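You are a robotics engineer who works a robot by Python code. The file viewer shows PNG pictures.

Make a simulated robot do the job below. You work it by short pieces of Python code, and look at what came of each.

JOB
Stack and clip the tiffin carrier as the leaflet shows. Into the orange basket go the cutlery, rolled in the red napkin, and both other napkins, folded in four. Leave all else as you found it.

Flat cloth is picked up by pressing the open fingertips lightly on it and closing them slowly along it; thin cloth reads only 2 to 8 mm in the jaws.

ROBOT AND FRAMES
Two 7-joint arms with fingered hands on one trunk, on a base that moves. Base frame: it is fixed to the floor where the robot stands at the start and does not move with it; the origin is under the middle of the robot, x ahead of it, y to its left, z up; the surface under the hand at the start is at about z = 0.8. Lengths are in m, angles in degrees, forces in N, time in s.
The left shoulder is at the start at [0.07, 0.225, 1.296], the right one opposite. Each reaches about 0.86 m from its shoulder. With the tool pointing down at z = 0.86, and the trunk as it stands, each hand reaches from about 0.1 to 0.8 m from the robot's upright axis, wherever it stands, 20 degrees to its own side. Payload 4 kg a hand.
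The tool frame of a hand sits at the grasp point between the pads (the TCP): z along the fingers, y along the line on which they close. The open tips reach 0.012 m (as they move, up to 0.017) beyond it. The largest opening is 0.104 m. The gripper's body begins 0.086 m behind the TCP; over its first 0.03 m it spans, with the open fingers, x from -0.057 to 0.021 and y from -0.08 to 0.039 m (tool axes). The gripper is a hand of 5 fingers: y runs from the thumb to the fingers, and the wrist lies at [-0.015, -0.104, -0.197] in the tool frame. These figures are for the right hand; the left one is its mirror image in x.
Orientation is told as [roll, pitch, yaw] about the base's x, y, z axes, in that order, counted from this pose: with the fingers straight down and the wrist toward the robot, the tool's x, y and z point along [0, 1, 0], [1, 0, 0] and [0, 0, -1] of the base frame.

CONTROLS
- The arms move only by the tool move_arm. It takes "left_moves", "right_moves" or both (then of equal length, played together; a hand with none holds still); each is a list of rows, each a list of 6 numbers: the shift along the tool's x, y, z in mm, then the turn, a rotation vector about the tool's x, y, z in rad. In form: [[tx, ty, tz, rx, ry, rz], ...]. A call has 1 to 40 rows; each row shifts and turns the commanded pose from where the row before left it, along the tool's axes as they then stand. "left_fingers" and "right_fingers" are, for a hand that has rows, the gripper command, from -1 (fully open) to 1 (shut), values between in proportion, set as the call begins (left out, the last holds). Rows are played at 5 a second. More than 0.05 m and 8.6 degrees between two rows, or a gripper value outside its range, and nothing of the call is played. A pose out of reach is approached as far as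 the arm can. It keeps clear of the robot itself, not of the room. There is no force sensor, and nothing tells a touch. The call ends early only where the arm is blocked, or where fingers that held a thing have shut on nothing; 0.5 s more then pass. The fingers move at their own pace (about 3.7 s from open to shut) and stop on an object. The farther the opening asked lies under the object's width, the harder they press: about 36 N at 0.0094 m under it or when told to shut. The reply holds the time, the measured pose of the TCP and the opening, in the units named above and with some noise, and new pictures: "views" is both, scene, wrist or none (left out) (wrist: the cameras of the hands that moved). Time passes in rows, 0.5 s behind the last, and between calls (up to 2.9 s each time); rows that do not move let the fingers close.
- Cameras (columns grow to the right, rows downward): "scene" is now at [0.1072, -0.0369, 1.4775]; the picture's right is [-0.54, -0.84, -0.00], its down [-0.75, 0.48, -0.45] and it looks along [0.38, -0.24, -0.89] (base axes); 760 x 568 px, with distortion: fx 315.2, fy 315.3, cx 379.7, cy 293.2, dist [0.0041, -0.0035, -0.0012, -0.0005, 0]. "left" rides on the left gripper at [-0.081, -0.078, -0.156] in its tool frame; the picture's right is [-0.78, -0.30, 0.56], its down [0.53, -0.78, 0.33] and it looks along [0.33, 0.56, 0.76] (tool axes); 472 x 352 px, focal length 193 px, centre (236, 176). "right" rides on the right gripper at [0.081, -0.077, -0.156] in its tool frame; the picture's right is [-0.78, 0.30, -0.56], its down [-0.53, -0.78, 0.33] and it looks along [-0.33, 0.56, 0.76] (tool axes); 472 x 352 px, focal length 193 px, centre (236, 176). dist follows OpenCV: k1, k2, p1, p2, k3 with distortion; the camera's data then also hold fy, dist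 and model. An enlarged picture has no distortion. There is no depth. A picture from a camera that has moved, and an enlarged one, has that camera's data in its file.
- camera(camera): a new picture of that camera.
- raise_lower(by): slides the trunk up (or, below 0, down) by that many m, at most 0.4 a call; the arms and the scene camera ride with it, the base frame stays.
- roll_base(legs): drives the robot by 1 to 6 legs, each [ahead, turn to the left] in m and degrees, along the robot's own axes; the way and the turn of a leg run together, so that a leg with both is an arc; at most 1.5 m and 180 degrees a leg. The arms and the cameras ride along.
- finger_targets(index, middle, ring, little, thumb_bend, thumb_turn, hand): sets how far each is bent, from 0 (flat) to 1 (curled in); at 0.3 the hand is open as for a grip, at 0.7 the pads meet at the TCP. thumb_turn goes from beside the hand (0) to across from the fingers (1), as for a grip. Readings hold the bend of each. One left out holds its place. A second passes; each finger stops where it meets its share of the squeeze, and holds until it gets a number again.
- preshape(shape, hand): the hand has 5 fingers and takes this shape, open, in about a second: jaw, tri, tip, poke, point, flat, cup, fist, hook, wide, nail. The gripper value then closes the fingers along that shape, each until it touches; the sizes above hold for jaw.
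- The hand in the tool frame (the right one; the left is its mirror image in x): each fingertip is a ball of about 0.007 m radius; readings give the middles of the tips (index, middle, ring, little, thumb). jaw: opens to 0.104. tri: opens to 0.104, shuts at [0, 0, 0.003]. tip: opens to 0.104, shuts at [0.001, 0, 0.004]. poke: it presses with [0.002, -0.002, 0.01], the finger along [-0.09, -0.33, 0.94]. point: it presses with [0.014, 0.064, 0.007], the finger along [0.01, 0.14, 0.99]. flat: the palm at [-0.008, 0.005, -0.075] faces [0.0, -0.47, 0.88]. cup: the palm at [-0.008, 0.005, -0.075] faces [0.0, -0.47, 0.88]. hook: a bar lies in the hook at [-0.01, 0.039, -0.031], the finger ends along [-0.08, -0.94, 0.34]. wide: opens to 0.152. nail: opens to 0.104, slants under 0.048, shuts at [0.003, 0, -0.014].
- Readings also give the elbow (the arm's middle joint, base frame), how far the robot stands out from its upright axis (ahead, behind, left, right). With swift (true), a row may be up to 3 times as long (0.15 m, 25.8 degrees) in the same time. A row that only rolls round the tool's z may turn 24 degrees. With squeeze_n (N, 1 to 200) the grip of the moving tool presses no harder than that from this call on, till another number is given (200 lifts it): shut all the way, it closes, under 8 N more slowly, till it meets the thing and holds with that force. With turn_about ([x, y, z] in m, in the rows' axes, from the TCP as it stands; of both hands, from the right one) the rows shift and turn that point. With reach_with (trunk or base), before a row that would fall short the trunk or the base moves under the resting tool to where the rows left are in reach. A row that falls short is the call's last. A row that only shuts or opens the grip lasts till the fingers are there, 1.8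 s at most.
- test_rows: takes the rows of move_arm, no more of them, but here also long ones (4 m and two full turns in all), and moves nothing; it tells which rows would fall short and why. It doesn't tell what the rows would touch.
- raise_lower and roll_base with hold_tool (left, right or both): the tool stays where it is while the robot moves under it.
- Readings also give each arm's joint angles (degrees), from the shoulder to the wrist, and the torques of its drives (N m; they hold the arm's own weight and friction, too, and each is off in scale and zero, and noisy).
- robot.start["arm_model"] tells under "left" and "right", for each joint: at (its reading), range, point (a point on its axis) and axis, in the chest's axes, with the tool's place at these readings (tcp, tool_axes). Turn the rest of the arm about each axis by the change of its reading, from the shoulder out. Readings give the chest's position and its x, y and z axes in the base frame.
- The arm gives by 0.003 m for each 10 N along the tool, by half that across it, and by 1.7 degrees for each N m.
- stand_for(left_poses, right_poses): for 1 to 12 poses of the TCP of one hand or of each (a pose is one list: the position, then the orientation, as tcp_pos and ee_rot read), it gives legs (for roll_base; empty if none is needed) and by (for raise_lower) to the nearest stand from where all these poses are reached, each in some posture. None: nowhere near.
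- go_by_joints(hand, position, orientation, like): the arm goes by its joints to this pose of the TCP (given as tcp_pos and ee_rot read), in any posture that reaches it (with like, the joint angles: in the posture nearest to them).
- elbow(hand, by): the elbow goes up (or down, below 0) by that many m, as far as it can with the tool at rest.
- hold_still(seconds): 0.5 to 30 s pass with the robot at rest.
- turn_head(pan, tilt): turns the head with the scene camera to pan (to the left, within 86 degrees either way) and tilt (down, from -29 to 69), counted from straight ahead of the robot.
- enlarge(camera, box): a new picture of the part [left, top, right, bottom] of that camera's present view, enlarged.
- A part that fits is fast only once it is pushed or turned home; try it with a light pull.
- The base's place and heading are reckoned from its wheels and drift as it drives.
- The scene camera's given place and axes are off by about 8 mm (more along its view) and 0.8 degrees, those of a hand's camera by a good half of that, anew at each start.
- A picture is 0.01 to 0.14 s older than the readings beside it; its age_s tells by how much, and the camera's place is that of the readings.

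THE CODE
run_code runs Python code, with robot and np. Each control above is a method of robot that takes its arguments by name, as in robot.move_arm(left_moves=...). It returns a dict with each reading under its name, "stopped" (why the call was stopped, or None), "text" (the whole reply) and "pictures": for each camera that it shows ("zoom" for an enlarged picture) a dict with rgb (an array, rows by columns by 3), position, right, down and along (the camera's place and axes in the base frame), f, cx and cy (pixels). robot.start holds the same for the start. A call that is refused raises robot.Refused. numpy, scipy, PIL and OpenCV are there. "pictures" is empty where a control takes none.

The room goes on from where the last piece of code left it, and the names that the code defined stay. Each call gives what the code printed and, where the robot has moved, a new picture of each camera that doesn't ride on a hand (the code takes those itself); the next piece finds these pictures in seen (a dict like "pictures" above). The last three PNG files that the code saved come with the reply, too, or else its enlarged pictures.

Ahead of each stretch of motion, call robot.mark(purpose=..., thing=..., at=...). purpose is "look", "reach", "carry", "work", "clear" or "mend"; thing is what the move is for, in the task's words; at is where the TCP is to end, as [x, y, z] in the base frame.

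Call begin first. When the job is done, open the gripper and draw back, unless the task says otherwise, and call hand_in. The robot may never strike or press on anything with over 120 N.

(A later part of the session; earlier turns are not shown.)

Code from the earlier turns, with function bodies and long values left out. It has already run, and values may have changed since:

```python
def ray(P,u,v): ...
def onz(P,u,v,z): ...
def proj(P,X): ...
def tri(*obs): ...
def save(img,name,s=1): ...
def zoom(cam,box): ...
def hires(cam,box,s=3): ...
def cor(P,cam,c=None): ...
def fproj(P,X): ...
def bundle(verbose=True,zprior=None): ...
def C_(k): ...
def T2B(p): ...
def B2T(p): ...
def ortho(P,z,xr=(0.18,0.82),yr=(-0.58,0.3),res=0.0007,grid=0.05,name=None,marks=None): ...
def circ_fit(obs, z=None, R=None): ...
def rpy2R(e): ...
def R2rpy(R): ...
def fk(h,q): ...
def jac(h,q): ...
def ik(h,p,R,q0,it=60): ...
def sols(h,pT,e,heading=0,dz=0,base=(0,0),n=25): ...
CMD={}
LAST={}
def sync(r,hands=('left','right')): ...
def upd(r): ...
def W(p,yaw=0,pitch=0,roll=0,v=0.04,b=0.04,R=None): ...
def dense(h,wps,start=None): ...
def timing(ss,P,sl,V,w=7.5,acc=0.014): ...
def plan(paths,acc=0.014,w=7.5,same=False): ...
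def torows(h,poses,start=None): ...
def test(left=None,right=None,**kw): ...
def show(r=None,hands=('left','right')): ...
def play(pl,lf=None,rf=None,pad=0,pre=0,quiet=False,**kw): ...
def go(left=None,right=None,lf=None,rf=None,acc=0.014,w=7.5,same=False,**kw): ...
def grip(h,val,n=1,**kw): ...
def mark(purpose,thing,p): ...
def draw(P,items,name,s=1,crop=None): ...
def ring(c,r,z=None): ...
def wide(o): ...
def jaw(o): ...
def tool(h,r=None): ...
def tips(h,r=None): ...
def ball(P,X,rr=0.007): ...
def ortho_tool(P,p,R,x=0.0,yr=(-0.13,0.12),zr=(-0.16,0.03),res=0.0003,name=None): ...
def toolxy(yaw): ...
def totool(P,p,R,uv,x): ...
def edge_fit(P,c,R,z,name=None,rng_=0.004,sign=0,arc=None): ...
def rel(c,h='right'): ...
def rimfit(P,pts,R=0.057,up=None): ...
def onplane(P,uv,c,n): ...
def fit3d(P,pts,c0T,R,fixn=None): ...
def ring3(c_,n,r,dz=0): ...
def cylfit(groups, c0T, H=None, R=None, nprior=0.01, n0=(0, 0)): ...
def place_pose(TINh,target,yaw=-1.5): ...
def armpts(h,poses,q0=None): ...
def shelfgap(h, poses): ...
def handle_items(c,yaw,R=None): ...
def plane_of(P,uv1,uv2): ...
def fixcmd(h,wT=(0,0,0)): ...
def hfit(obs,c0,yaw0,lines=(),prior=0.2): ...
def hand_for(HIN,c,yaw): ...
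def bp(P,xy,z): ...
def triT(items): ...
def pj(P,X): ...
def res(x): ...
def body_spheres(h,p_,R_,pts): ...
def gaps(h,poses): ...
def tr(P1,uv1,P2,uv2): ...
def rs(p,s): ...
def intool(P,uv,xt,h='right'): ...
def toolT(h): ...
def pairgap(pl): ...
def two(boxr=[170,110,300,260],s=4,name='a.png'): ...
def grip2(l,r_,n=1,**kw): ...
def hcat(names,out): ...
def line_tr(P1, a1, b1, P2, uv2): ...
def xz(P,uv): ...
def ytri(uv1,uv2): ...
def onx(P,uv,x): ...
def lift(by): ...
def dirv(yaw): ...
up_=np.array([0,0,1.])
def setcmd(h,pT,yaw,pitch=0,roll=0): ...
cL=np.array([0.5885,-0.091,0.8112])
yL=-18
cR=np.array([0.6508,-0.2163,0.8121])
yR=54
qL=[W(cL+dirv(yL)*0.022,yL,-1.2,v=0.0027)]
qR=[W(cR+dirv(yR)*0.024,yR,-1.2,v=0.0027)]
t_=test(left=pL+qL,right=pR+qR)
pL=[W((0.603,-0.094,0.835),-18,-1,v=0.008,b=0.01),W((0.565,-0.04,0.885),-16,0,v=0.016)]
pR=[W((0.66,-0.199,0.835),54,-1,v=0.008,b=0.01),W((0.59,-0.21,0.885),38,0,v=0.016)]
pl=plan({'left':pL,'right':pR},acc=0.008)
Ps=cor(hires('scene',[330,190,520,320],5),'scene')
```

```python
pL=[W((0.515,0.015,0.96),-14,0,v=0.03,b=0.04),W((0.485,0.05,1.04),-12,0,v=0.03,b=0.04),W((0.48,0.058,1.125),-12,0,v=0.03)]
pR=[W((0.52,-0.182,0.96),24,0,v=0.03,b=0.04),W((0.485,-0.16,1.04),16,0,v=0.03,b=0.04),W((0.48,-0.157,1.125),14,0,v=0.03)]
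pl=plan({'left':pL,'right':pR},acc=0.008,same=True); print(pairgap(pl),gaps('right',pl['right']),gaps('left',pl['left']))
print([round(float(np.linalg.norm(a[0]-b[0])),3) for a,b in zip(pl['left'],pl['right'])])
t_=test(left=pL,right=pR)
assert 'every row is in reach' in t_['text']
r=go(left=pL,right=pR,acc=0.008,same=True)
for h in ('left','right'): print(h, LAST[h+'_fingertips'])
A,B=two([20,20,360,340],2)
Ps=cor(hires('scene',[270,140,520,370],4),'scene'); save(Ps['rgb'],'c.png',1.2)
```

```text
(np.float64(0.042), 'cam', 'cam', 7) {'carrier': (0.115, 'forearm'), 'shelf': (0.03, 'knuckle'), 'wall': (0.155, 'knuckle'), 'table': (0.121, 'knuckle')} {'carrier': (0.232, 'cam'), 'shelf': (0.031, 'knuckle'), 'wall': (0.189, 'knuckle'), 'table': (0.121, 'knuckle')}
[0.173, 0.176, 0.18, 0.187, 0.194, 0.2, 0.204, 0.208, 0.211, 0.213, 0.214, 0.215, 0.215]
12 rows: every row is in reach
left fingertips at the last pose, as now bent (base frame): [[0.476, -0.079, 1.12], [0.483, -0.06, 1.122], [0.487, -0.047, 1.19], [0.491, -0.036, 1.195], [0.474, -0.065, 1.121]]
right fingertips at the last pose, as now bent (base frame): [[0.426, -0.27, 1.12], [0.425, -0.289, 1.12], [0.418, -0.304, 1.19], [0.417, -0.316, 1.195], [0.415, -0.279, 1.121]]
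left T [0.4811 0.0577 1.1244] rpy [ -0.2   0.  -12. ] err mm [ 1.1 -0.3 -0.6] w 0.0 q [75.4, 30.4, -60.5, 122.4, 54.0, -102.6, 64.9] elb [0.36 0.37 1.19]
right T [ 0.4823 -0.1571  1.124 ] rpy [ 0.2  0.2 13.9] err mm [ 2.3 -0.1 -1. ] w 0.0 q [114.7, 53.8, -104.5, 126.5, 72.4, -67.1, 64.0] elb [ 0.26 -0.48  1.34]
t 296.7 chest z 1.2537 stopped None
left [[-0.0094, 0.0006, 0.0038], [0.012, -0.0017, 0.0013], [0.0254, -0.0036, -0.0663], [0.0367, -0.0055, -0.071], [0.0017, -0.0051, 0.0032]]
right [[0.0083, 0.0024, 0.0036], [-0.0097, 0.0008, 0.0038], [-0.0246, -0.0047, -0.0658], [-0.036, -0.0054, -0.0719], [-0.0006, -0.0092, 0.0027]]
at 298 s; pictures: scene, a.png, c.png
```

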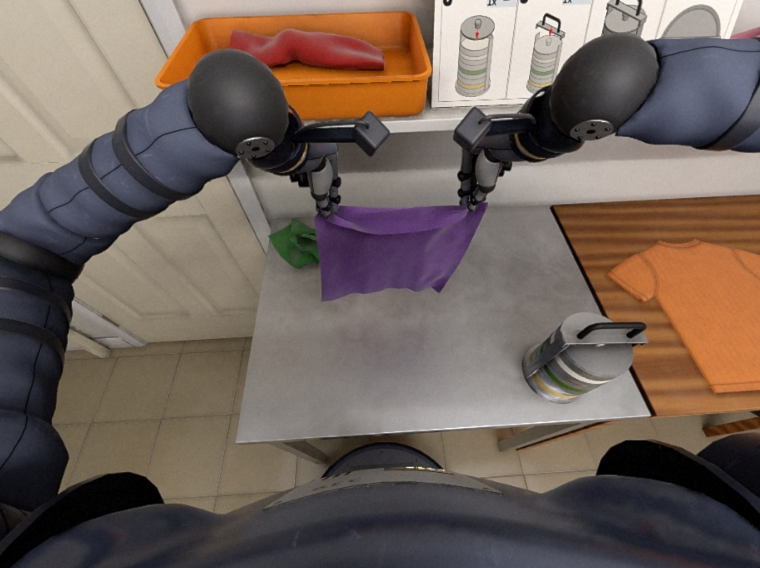

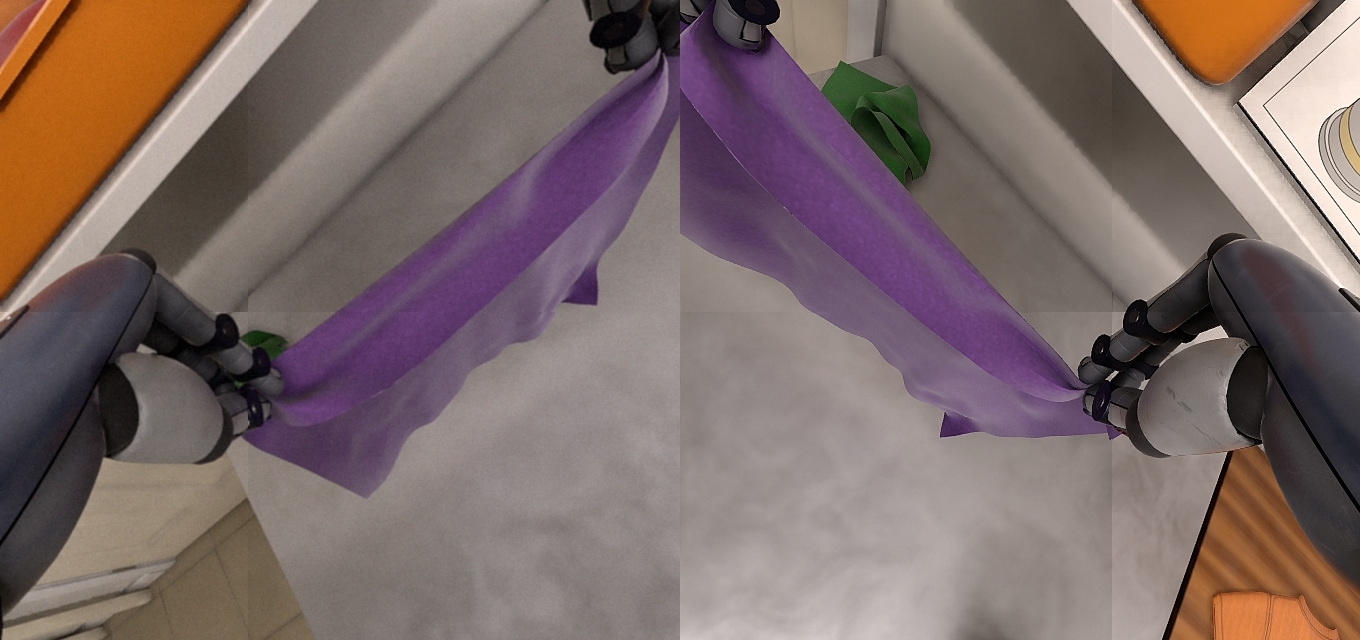

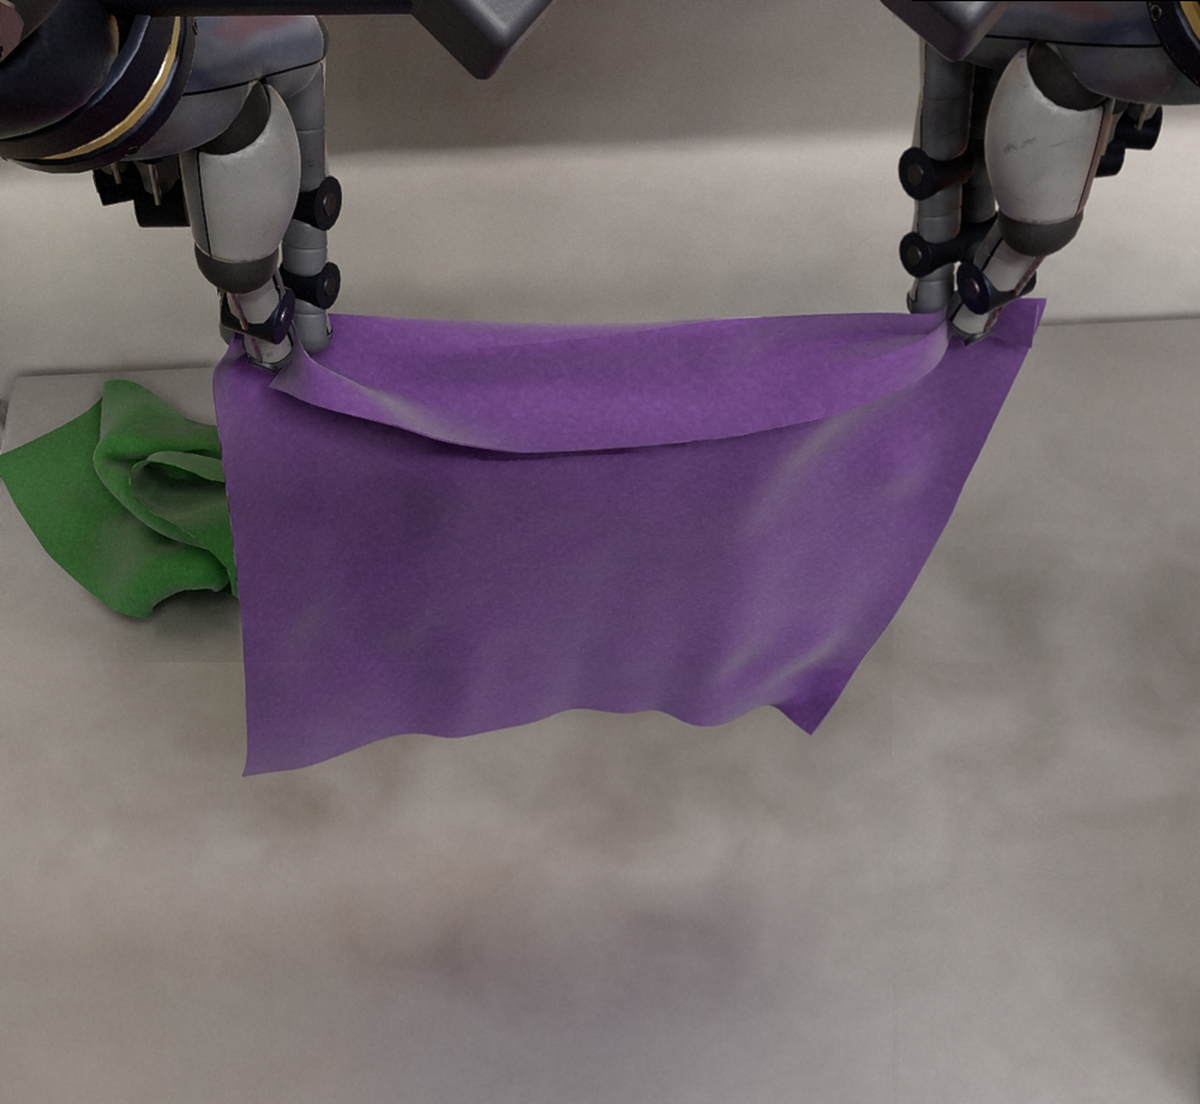

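```python
s_=1.2
print('BL',tr(A,(368,498),Ps,rs((243,775),s_)))
print('BR',tr(A,(597,304),Ps,rs((812,735),s_)), tr(B,(261,437),Ps,rs((812,735),s_)))
for nm,uv in (('TLcorner',(272,386)),('TLside',(215,372)),('TR1',(1046,299)),('TR2',(1032,348)),('midfold',(620,325)),('midedge',(560,452)),('botmid',(560,712))):
    print(nm,onx(Ps,rs(uv,s_),0.48), onx(Ps,rs(uv,s_),0.468))
e=np.array([[300,424],[340,412],[420,365],[500,305],[580,235],[640,160]],float); ee=np.array([np.interp(np.linspace(0,5,200),np.arange(6),e[:,i]) for i in (0,1)]).T
for u in [(400,425),(520,452),(680,444),(820,418)]: print(min([tr(A,v,Ps,rs(u,s_)) for v in ee],key=lambda z:z[1]))
```

```text
BL (array([0.4474, 0.1052, 0.9085]), np.float64(0.0))
BR (array([ 0.4604, -0.1393,  0.8935]), np.float64(0.4)) (array([ 0.456 , -0.1369,  0.9007]), np.float64(1.0))
TLcorner [0.48  0.065 1.098] [0.468 0.063 1.109]
TLside [0.48  0.082 1.105] [0.468 0.079 1.116]
TR1 [ 0.48  -0.184  1.118] [ 0.468 -0.178  1.129]
TR2 [ 0.48  -0.185  1.097] [ 0.468 -0.179  1.109]
midfold [ 0.48  -0.048  1.116] [ 0.468 -0.046  1.127]
midedge [ 0.48  -0.029  1.059] [ 0.468 -0.028  1.072]
botmid [ 0.48  -0.03   0.893] [ 0.468 -0.029  0.911]
(array([0.4504, 0.023 , 1.1073]), np.float64(0.1))
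(array([ 0.4497, -0.014 ,  1.0931]), np.float64(0.1))
(array([ 0.4481, -0.0651,  1.0947]), np.float64(0.3))
(array([ 0.4528, -0.1099,  1.098 ]), np.float64(0.3))
at 298 s; pictures: none, as the robot has not moved
```

```python
def pair(pts,yl,yr,yawl,yawr):
    pL=[];pR=[]
    for (x,z,pitch,v,b) in pts:
        pL.append(W((x,yl,z),yawl,pitch,v=v,b=b)); pR.append(W((x,yr,z),yawr,pitch,v=v,b=b))
    return pL,pR
pts=[(0.425,1.06,12,0.02,0.03),(0.425,1.018,12,0.012,0.015),(0.52,0.945,4,0.018,0.03),(0.605,0.89,0,0.016,0.01)]
pL,pR=pair(pts,0.022,-0.194,-12,14)
pl=plan({'left':pL,'right':pR},acc=0.005,same=True); print(len(pl['left']),pairgap(pl),gaps('right',pl['right']),gaps('left',pl['left']))
t_=test(left=pL,right=pR)
assert 'every row is in reach' in t_['text']
r=go(left=pL,right=pR,acc=0.005,same=True)
A,B=two([0,20,360,352],2)
Ps=cor(hires('scene',[310,200,520,370],5),'scene'); save(Ps['rgb'],'c.png',1.2)
```

```text
25 (np.float64(0.029), 'cam', 'cam', 6) {'carrier': (0.109, 'forearm'), 'shelf': (0.031, 'knuckle'), 'wall': (0.148, 'knuckle'), 'table': (0.123, 'knuckle')} {'carrier': (0.272, 'cam'), 'shelf': (0.032, 'knuckle'), 'wall': (0.149, 'knuckle'), 'table': (0.123, 'knuckle')}
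23 rows: every row is in reach
left fingertips at the last pose, as now bent (base frame): [[0.587, -0.147, 0.885], [0.595, -0.128, 0.887], [0.598, -0.115, 0.955], [0.602, -0.103, 0.96], [0.586, -0.134, 0.886]]
right fingertips at the last pose, as now bent (base frame): [[0.535, -0.339, 0.885], [0.535, -0.358, 0.885], [0.528, -0.373, 0.955], [0.527, -0.385, 0.96], [0.524, -0.347, 0.886]]
left T [0.6059 0.0218 0.8887] rpy [ -0.3   0.2 -12. ] err mm [ 0.9 -0.2 -1.3] w 0.0 q [62.6, 21.7, -80.9, 85.9, 34.0, -64.9, 59.1] elb [0.35 0.33 1.11]
right T [ 0.6065 -0.1943  0.8883] rpy [ 0.2  0.5 14. ] err mm [ 1.5 -0.3 -1.7] w 0.0 q [86.3, 42.5, -114.9, 92.4, 50.0, -37.8, 61.0] elb [ 0.32 -0.44  1.23]
t 303.5 chest z 1.2543 stopped None
at 304 s; pictures: scene, a.png, c.png
```

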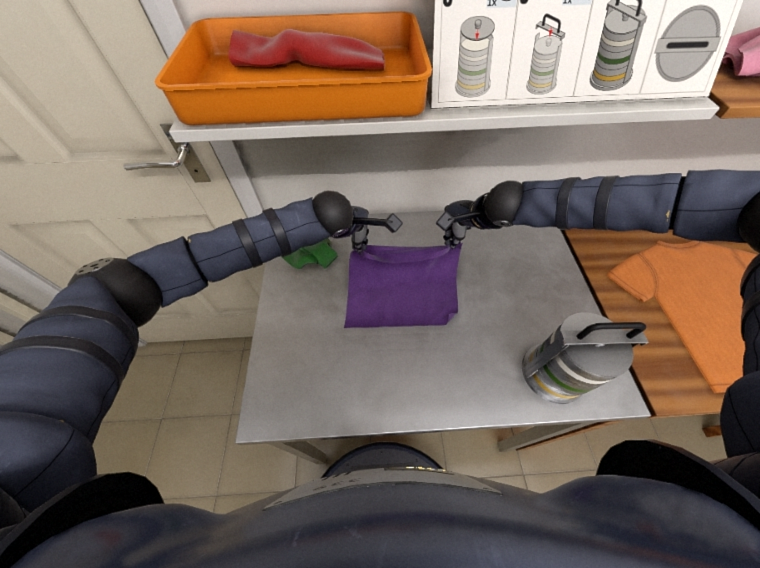

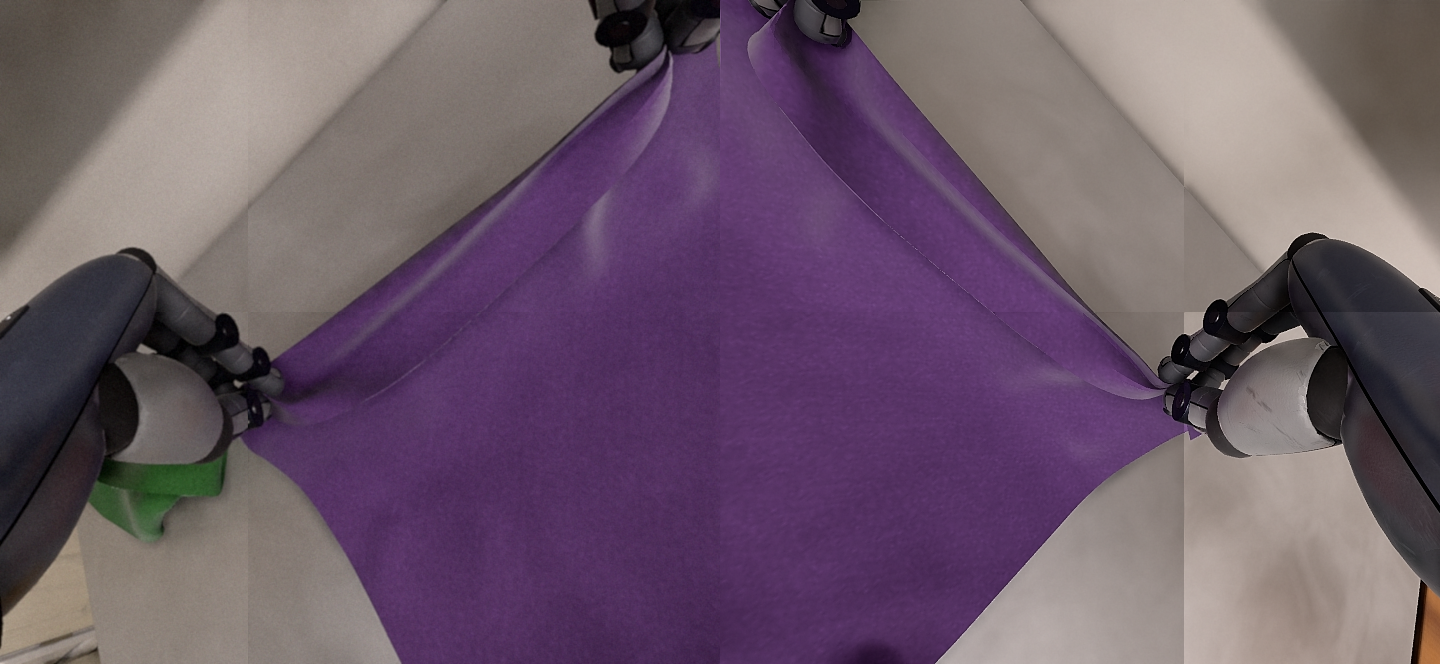

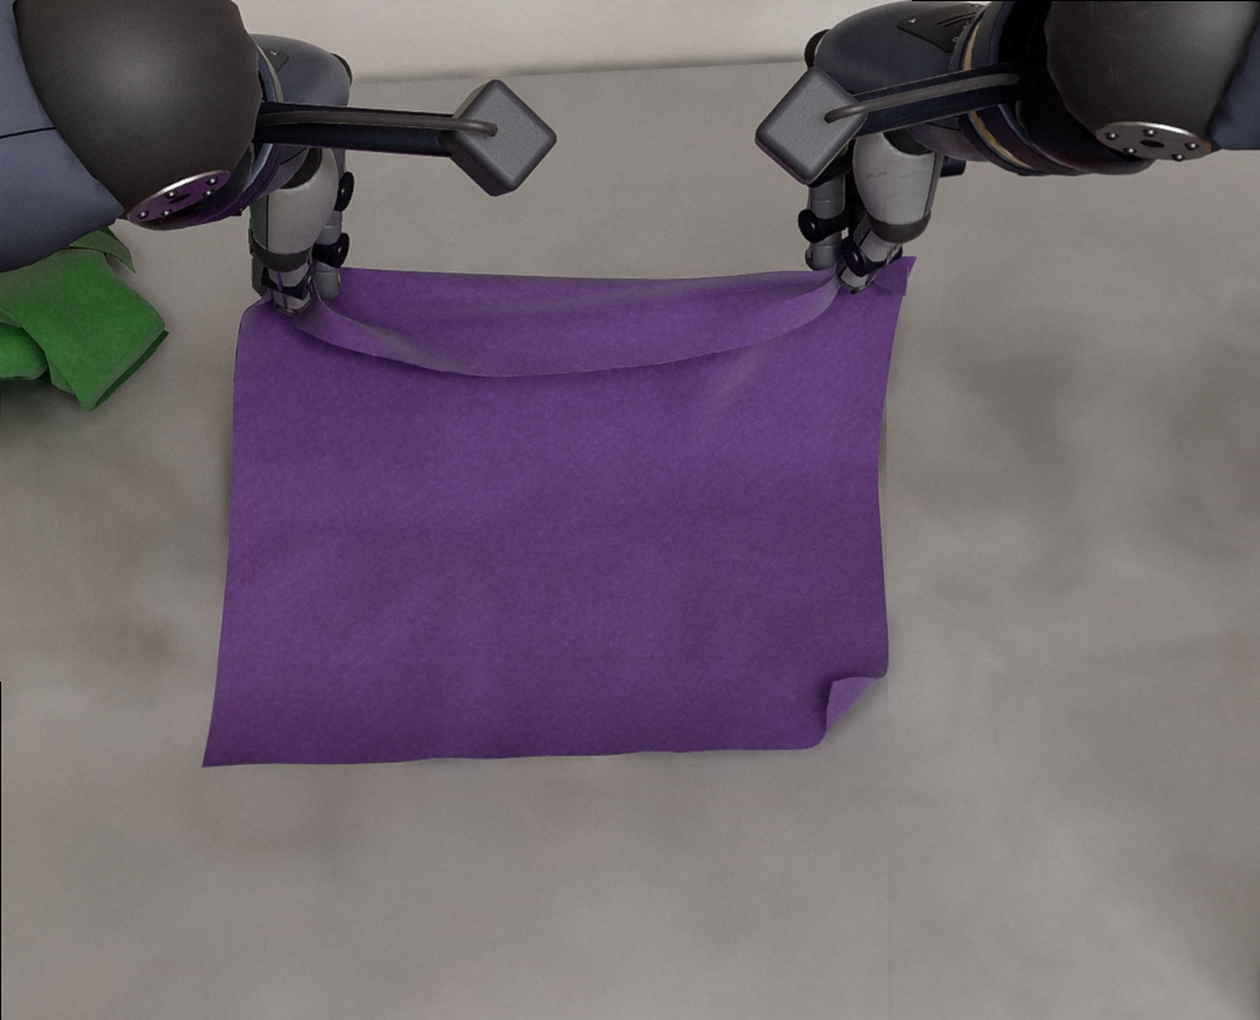

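```python
o=ortho(Ps,0.801,xr=(0.40,0.70),yr=(-0.28,0.12),res=0.00035,grid=0.02,name='a.png')
Zs=cor(zoom('scene',[428,298,472,331]),'scene'); save(Zs['rgb'],'b.png',1)
Zr=cor(zoom('right',[10,282,110,352]),'right'); save(Zr['rgb'],'c.png',1.5)
```

```text
at 304 s; pictures: a.png, b.png, c.png
```

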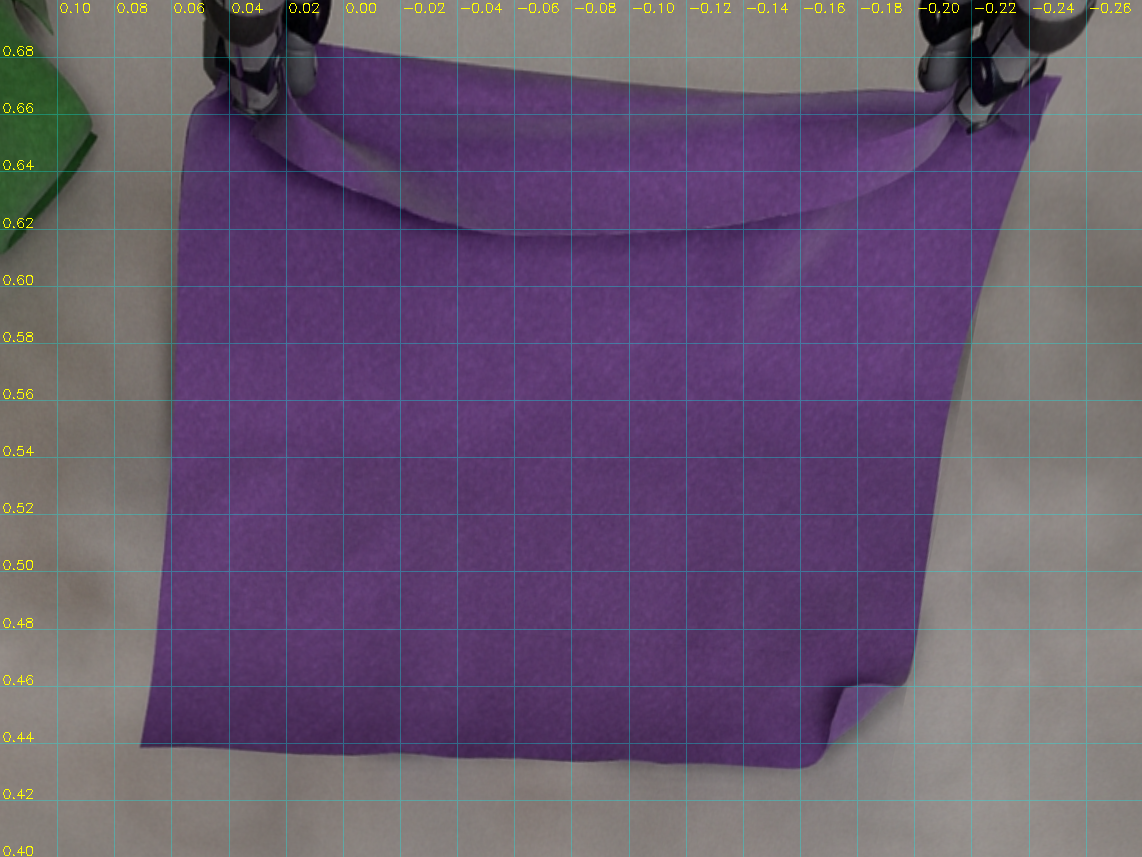

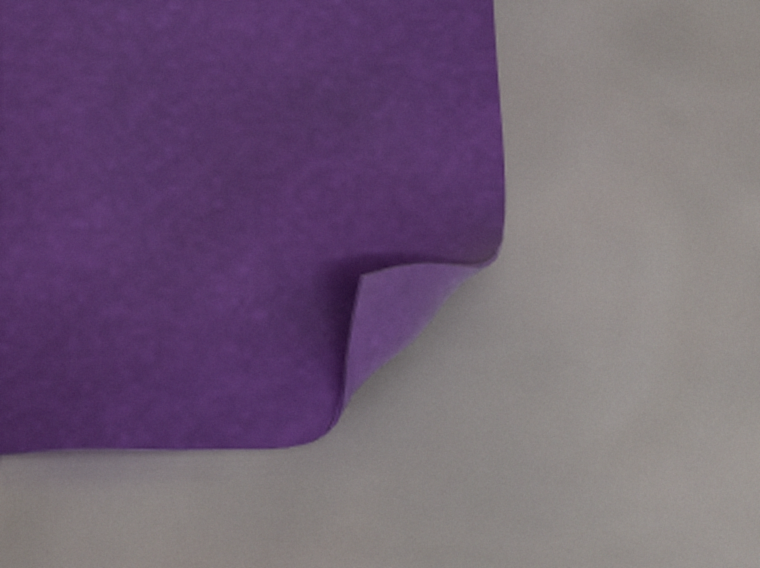

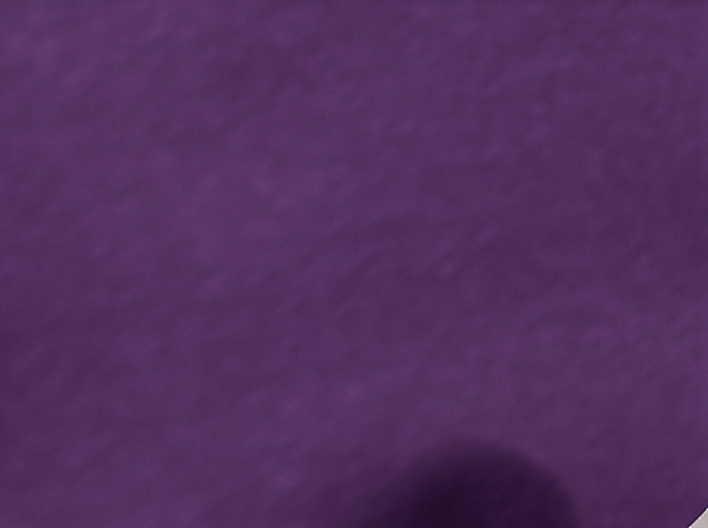

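```python
pL=[W((0.568,0.028,0.884),-12,0,v=0.012,b=0.02),W((0.52,0.037,0.846),-11,-3,v=0.012,b=0.015),W((0.486,0.042,0.826),-10,-6,v=0.008)]
pR=[W((0.560,-0.188,0.888),14,0,v=0.012,b=0.02),W((0.506,-0.179,0.847),12,-3,v=0.012,b=0.015),W((0.470,-0.1735,0.827),10,-6,v=0.008)]
pl=plan({'left':pL,'right':pR},acc=0.004,same=True); print(len(pl['left']),pairgap(pl),gaps('right',pl['right']))
t_=test(left=pL,right=pR)
assert 'every row is in reach' in t_['text']
r=go(left=pL,right=pR,acc=0.004,same=True)
A,B=two([0,20,360,352],2)
Ps=cor(hires('scene',[310,230,500,360],6),'scene'); save(Ps['rgb'],'c.png',1.2)
oa=ortho(A,0.803,xr=(0.40,0.60),yr=(-0.07,0.10),res=0.0003,grid=0.02,name='e.png')
ob=ortho(B,0.803,xr=(0.40,0.60),yr=(-0.24,-0.07),res=0.0003,grid=0.02,name='f.png')
hcat(['e.png','f.png'],'d.png')
```

```text
18 (np.float64(0.042), 'cam', 'cam', 17) {'carrier': (-0.011, 'forearm'), 'shelf': (0.07, 'forearm'), 'wall': (0.15, 'knuckle'), 'table': (0.063, 'knuckle')}
16 rows: every row is in reach
left fingertips at the last pose, as now bent (base frame): [[0.478, -0.097, 0.821], [0.485, -0.077, 0.823], [0.481, -0.061, 0.89], [0.484, -0.049, 0.895], [0.476, -0.084, 0.822]]
right fingertips at the last pose, as now bent (base frame): [[0.412, -0.283, 0.822], [0.41, -0.302, 0.822], [0.394, -0.316, 0.891], [0.392, -0.328, 0.896], [0.401, -0.291, 0.822]]
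left T [0.4866 0.0417 0.8248] rpy [ -0.1  -5.7 -10.2] err mm [ 0.6 -0.3 -1.2] w 0.0 q [48.9, 31.0, -87.8, 107.7, 8.4, -70.3, 79.0] elb [0.29 0.38 1.06]
right T [ 0.4716 -0.1738  0.8261] rpy [ 0.1 -5.9 10.1] err mm [ 1.6 -0.3 -0.9] w 0.0 q [67.2, 50.8, -111.7, 116.1, 6.9, -54.7, 92.8] elb [ 0.27 -0.47  1.16]
t 307.5 chest z 1.254 stopped None
at 308 s; pictures: scene, a.png, c.png, d.png
```

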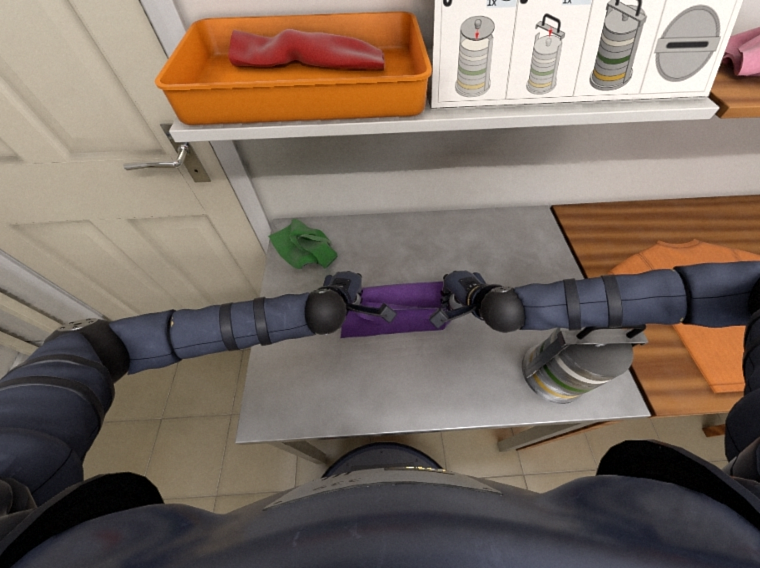

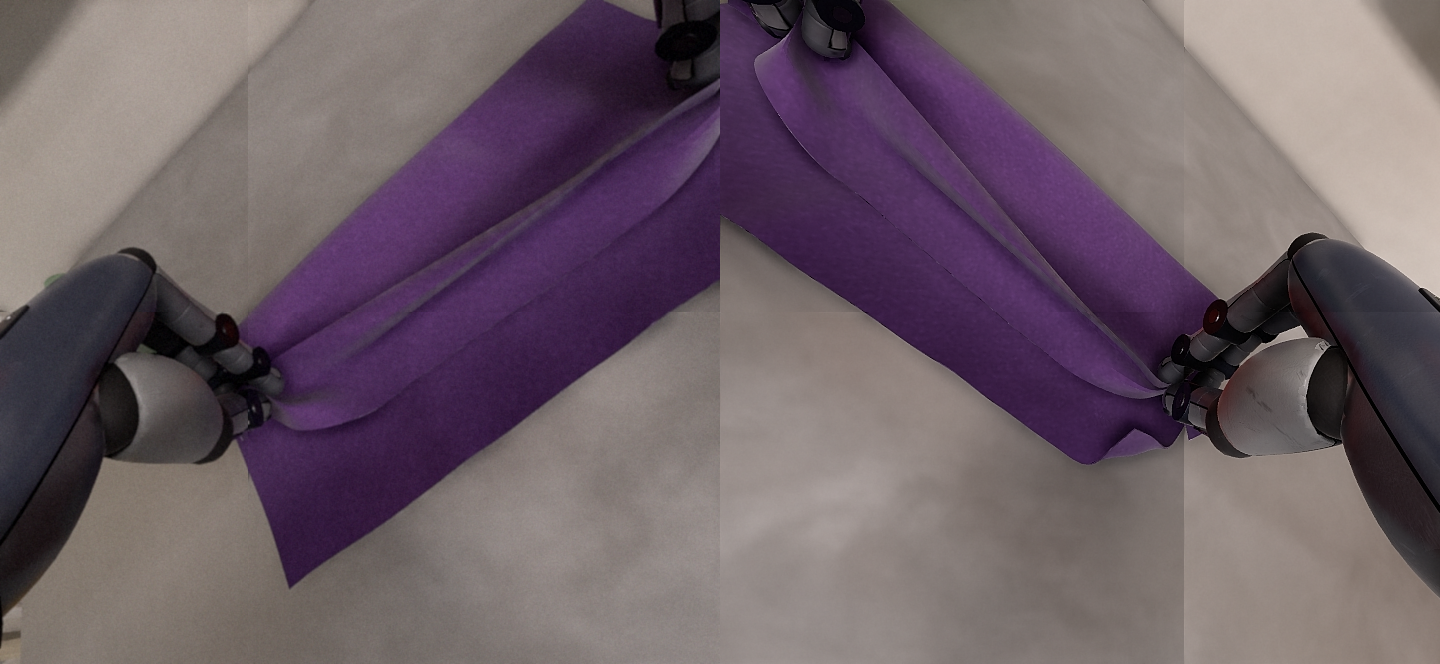

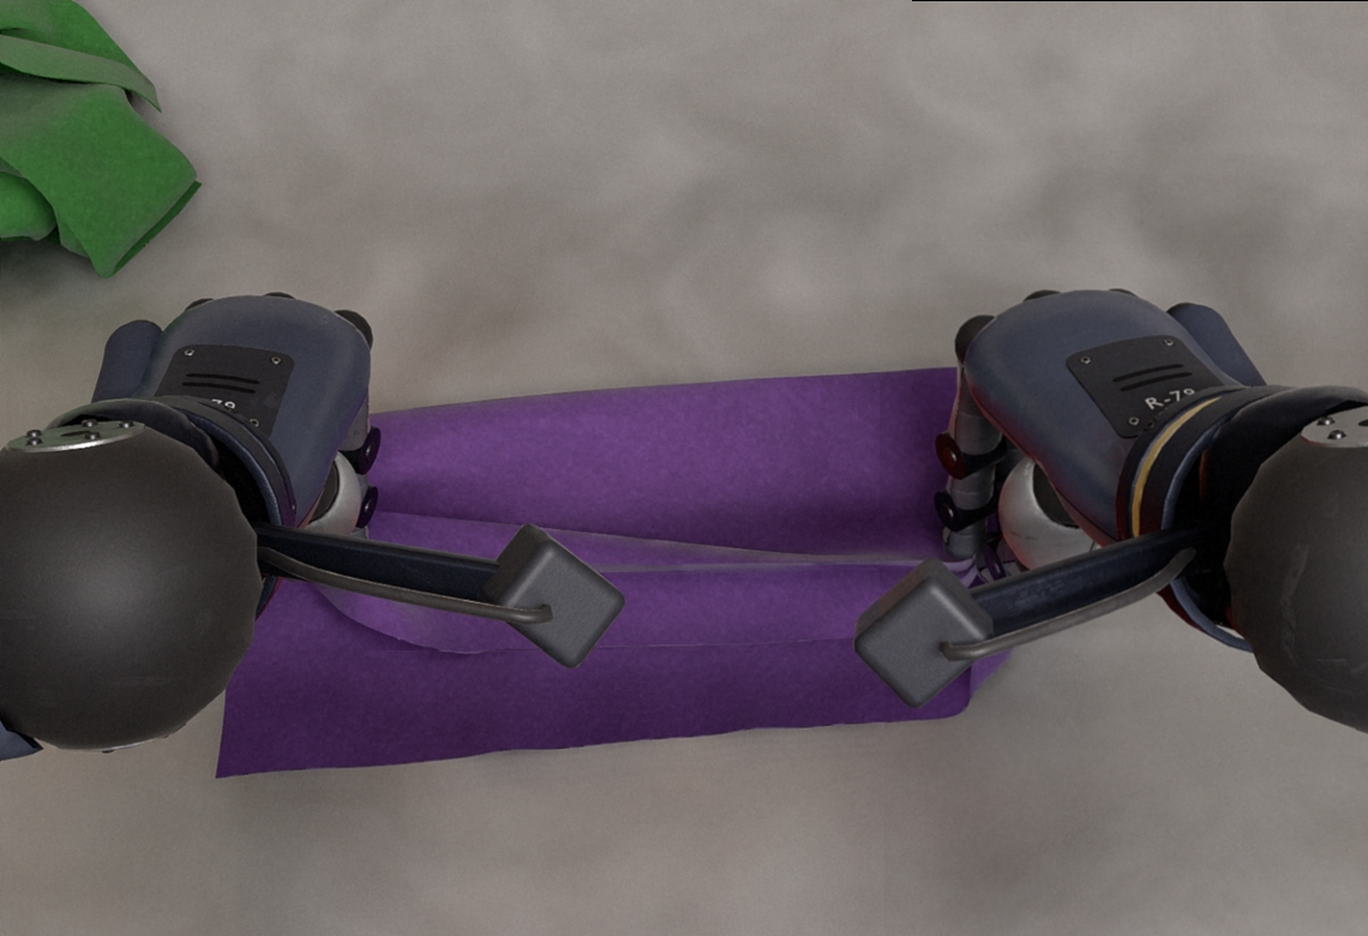

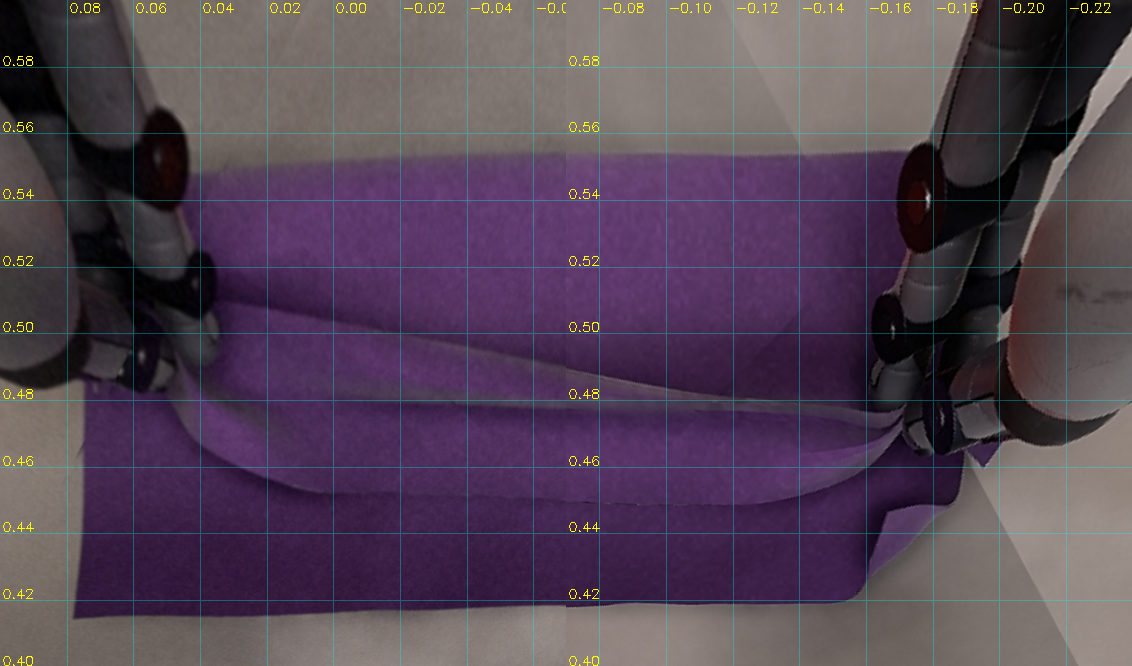

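```python
mark('clear','purple napkin',(0.42,-0.18,0.83))
r=upd(robot.elbow(hand='right',by=0.08)); show()
print(gaps('right',[CMD['right']]))
Zc=cor(zoom('scene',[510,290,670,410]),'scene')
draw(Zc,[(ring(T2B(np.array([0.307,-0.368,0.801])),0.064),(255,0,0))],'a.png',1.3)
```

```text
left T [0.4869 0.0416 0.8249] rpy [ -0.1  -5.7 -10.2] err mm [ 0.9 -0.4 -1.1] w 0.0 q [48.8, 30.9, -87.9, 107.4, 8.2, -70.1, 79.0] elb [0.29 0.38 1.06]
right T [ 0.471  -0.1737  0.8258] rpy [ 0.1 -5.9 10. ] err mm [ 1.  -0.2 -1.2] w 0.0 q [91.1, 36.7, -144.3, 115.9, 2.6, -52.9, 122.2] elb [ 0.34 -0.42  1.25]
t 308.9 chest z 1.2556 stopped None
{'carrier': (0.022, 'forearm'), 'shelf': (0.173, 'forearm'), 'wall': (0.29, 'knuckle'), 'table': (0.063, 'knuckle')}
at 309 s; pictures: scene, a.png
```

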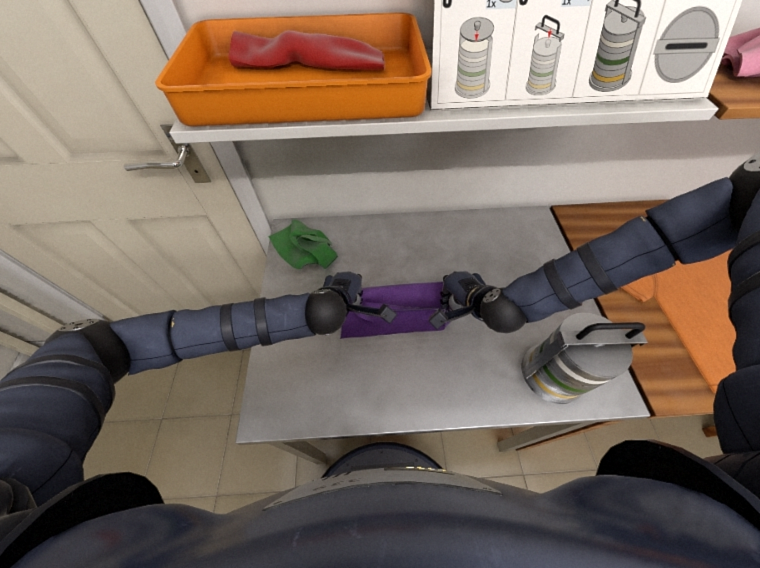

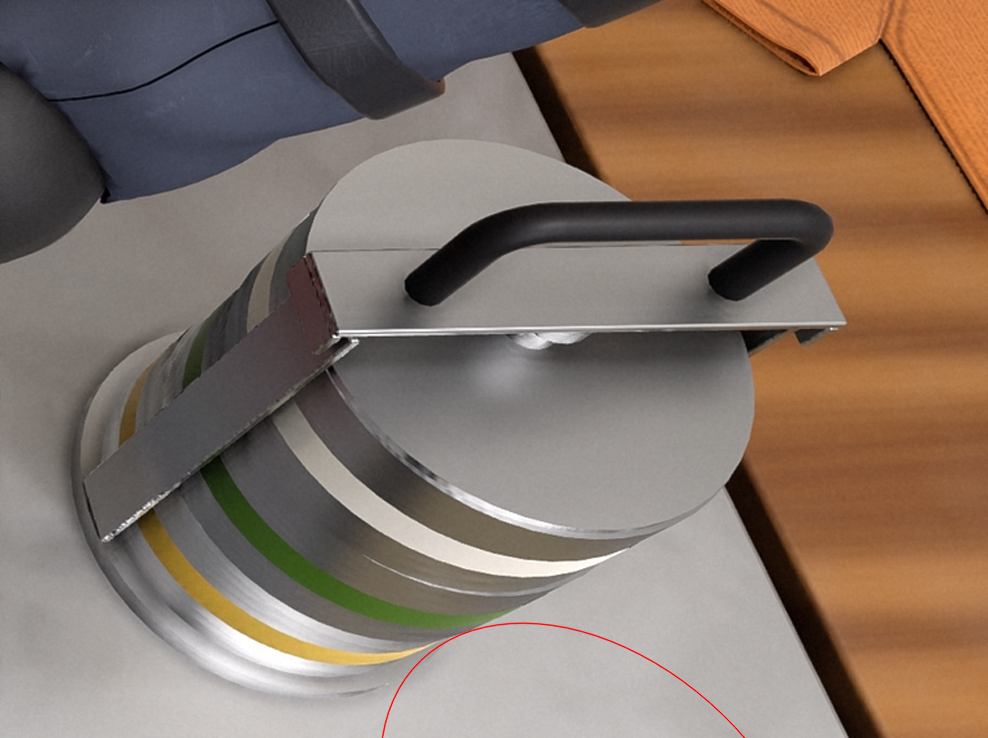

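```python
pL=[W((0.476,0.044,0.8225),-10,-5,v=0.003,b=0.004),W((0.435,0.054,0.822),-8,-2,v=0.008,b=0.008),W((0.405,0.062,0.835),-6,0,v=0.012,b=0.01),W((0.40,0.09,0.885),-5,0,v=0.022)]
pR=[W((0.460,-0.174,0.823),10,-4,v=0.003,b=0.004),W((0.425,-0.177,0.823),8,2,v=0.008,b=0.008),W((0.398,-0.181,0.836),6,6,v=0.012,b=0.01),W((0.405,-0.185,0.885),6,8,v=0.022)]
pl=plan({'left':pL,'right':pR},acc=0.005); print(len(pl['left']),pairgap(pl),gaps('right',pl['right']))
t_=test(left=pL,right=pR)
assert 'every row is in reach' in t_['text'] and gaps('right',pl['right'])['carrier'][0]>0.008
r=go(left=pL,right=pR,lf=jaw(0.016),rf=jaw(0.016),acc=0.005,pre=1)
A,B=two([0,20,360,352],2)
Ps=cor(hires('scene',[310,230,500,360],6),'scene'); save(Ps['rgb'],'c.png',1.2)
oa=ortho(A,0.803,xr=(0.38,0.60),yr=(-0.07,0.10),res=0.0003,grid=0.02,name='e.png')
ob=ortho(B,0.803,xr=(0.38,0.60),yr=(-0.24,-0.07),res=0.0003,grid=0.02,name='f.png')
hcat(['e.png','f.png'],'d.png')
```

```text
18 (np.float64(0.042), 'cam', 'cam', 1) {'carrier': (0.022, 'forearm'), 'shelf': (0.171, 'forearm'), 'wall': (0.292, 'knuckle'), 'table': (0.055, 'knuckle')}
16 rows: every row is in reach
left fingertips at the last pose, as now bent (base frame): [[0.408, -0.028, 0.88], [0.414, -0.008, 0.882], [0.416, 0.006, 0.95], [0.418, 0.018, 0.955], [0.406, -0.015, 0.881]]
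right fingertips at the last pose, as now bent (base frame): [[0.346, -0.277, 0.88], [0.343, -0.296, 0.88], [0.343, -0.311, 0.95], [0.341, -0.323, 0.955], [0.335, -0.284, 0.882]]
left T [0.4014 0.0896 0.8844] rpy [-0.2  0.  -5.2] err mm [ 1.4 -0.4 -0.6] w 0.016 q [47.7, 40.7, -84.7, 130.1, 14.5, -87.2, 82.1] elb [0.27 0.42 1.08]
right T [ 0.4063 -0.1848  0.8844] rpy [-0.   8.4  5.8] err mm [ 1.3  0.2 -0.6] w 0.015 q [85.1, 53.6, -120.4, 129.4, 32.8, -62.6, 89.9] elb [ 0.28 -0.48  1.23]
t 313.9 chest z 1.2556 stopped None
at 314 s; pictures: scene, a.png, c.png, d.png
```

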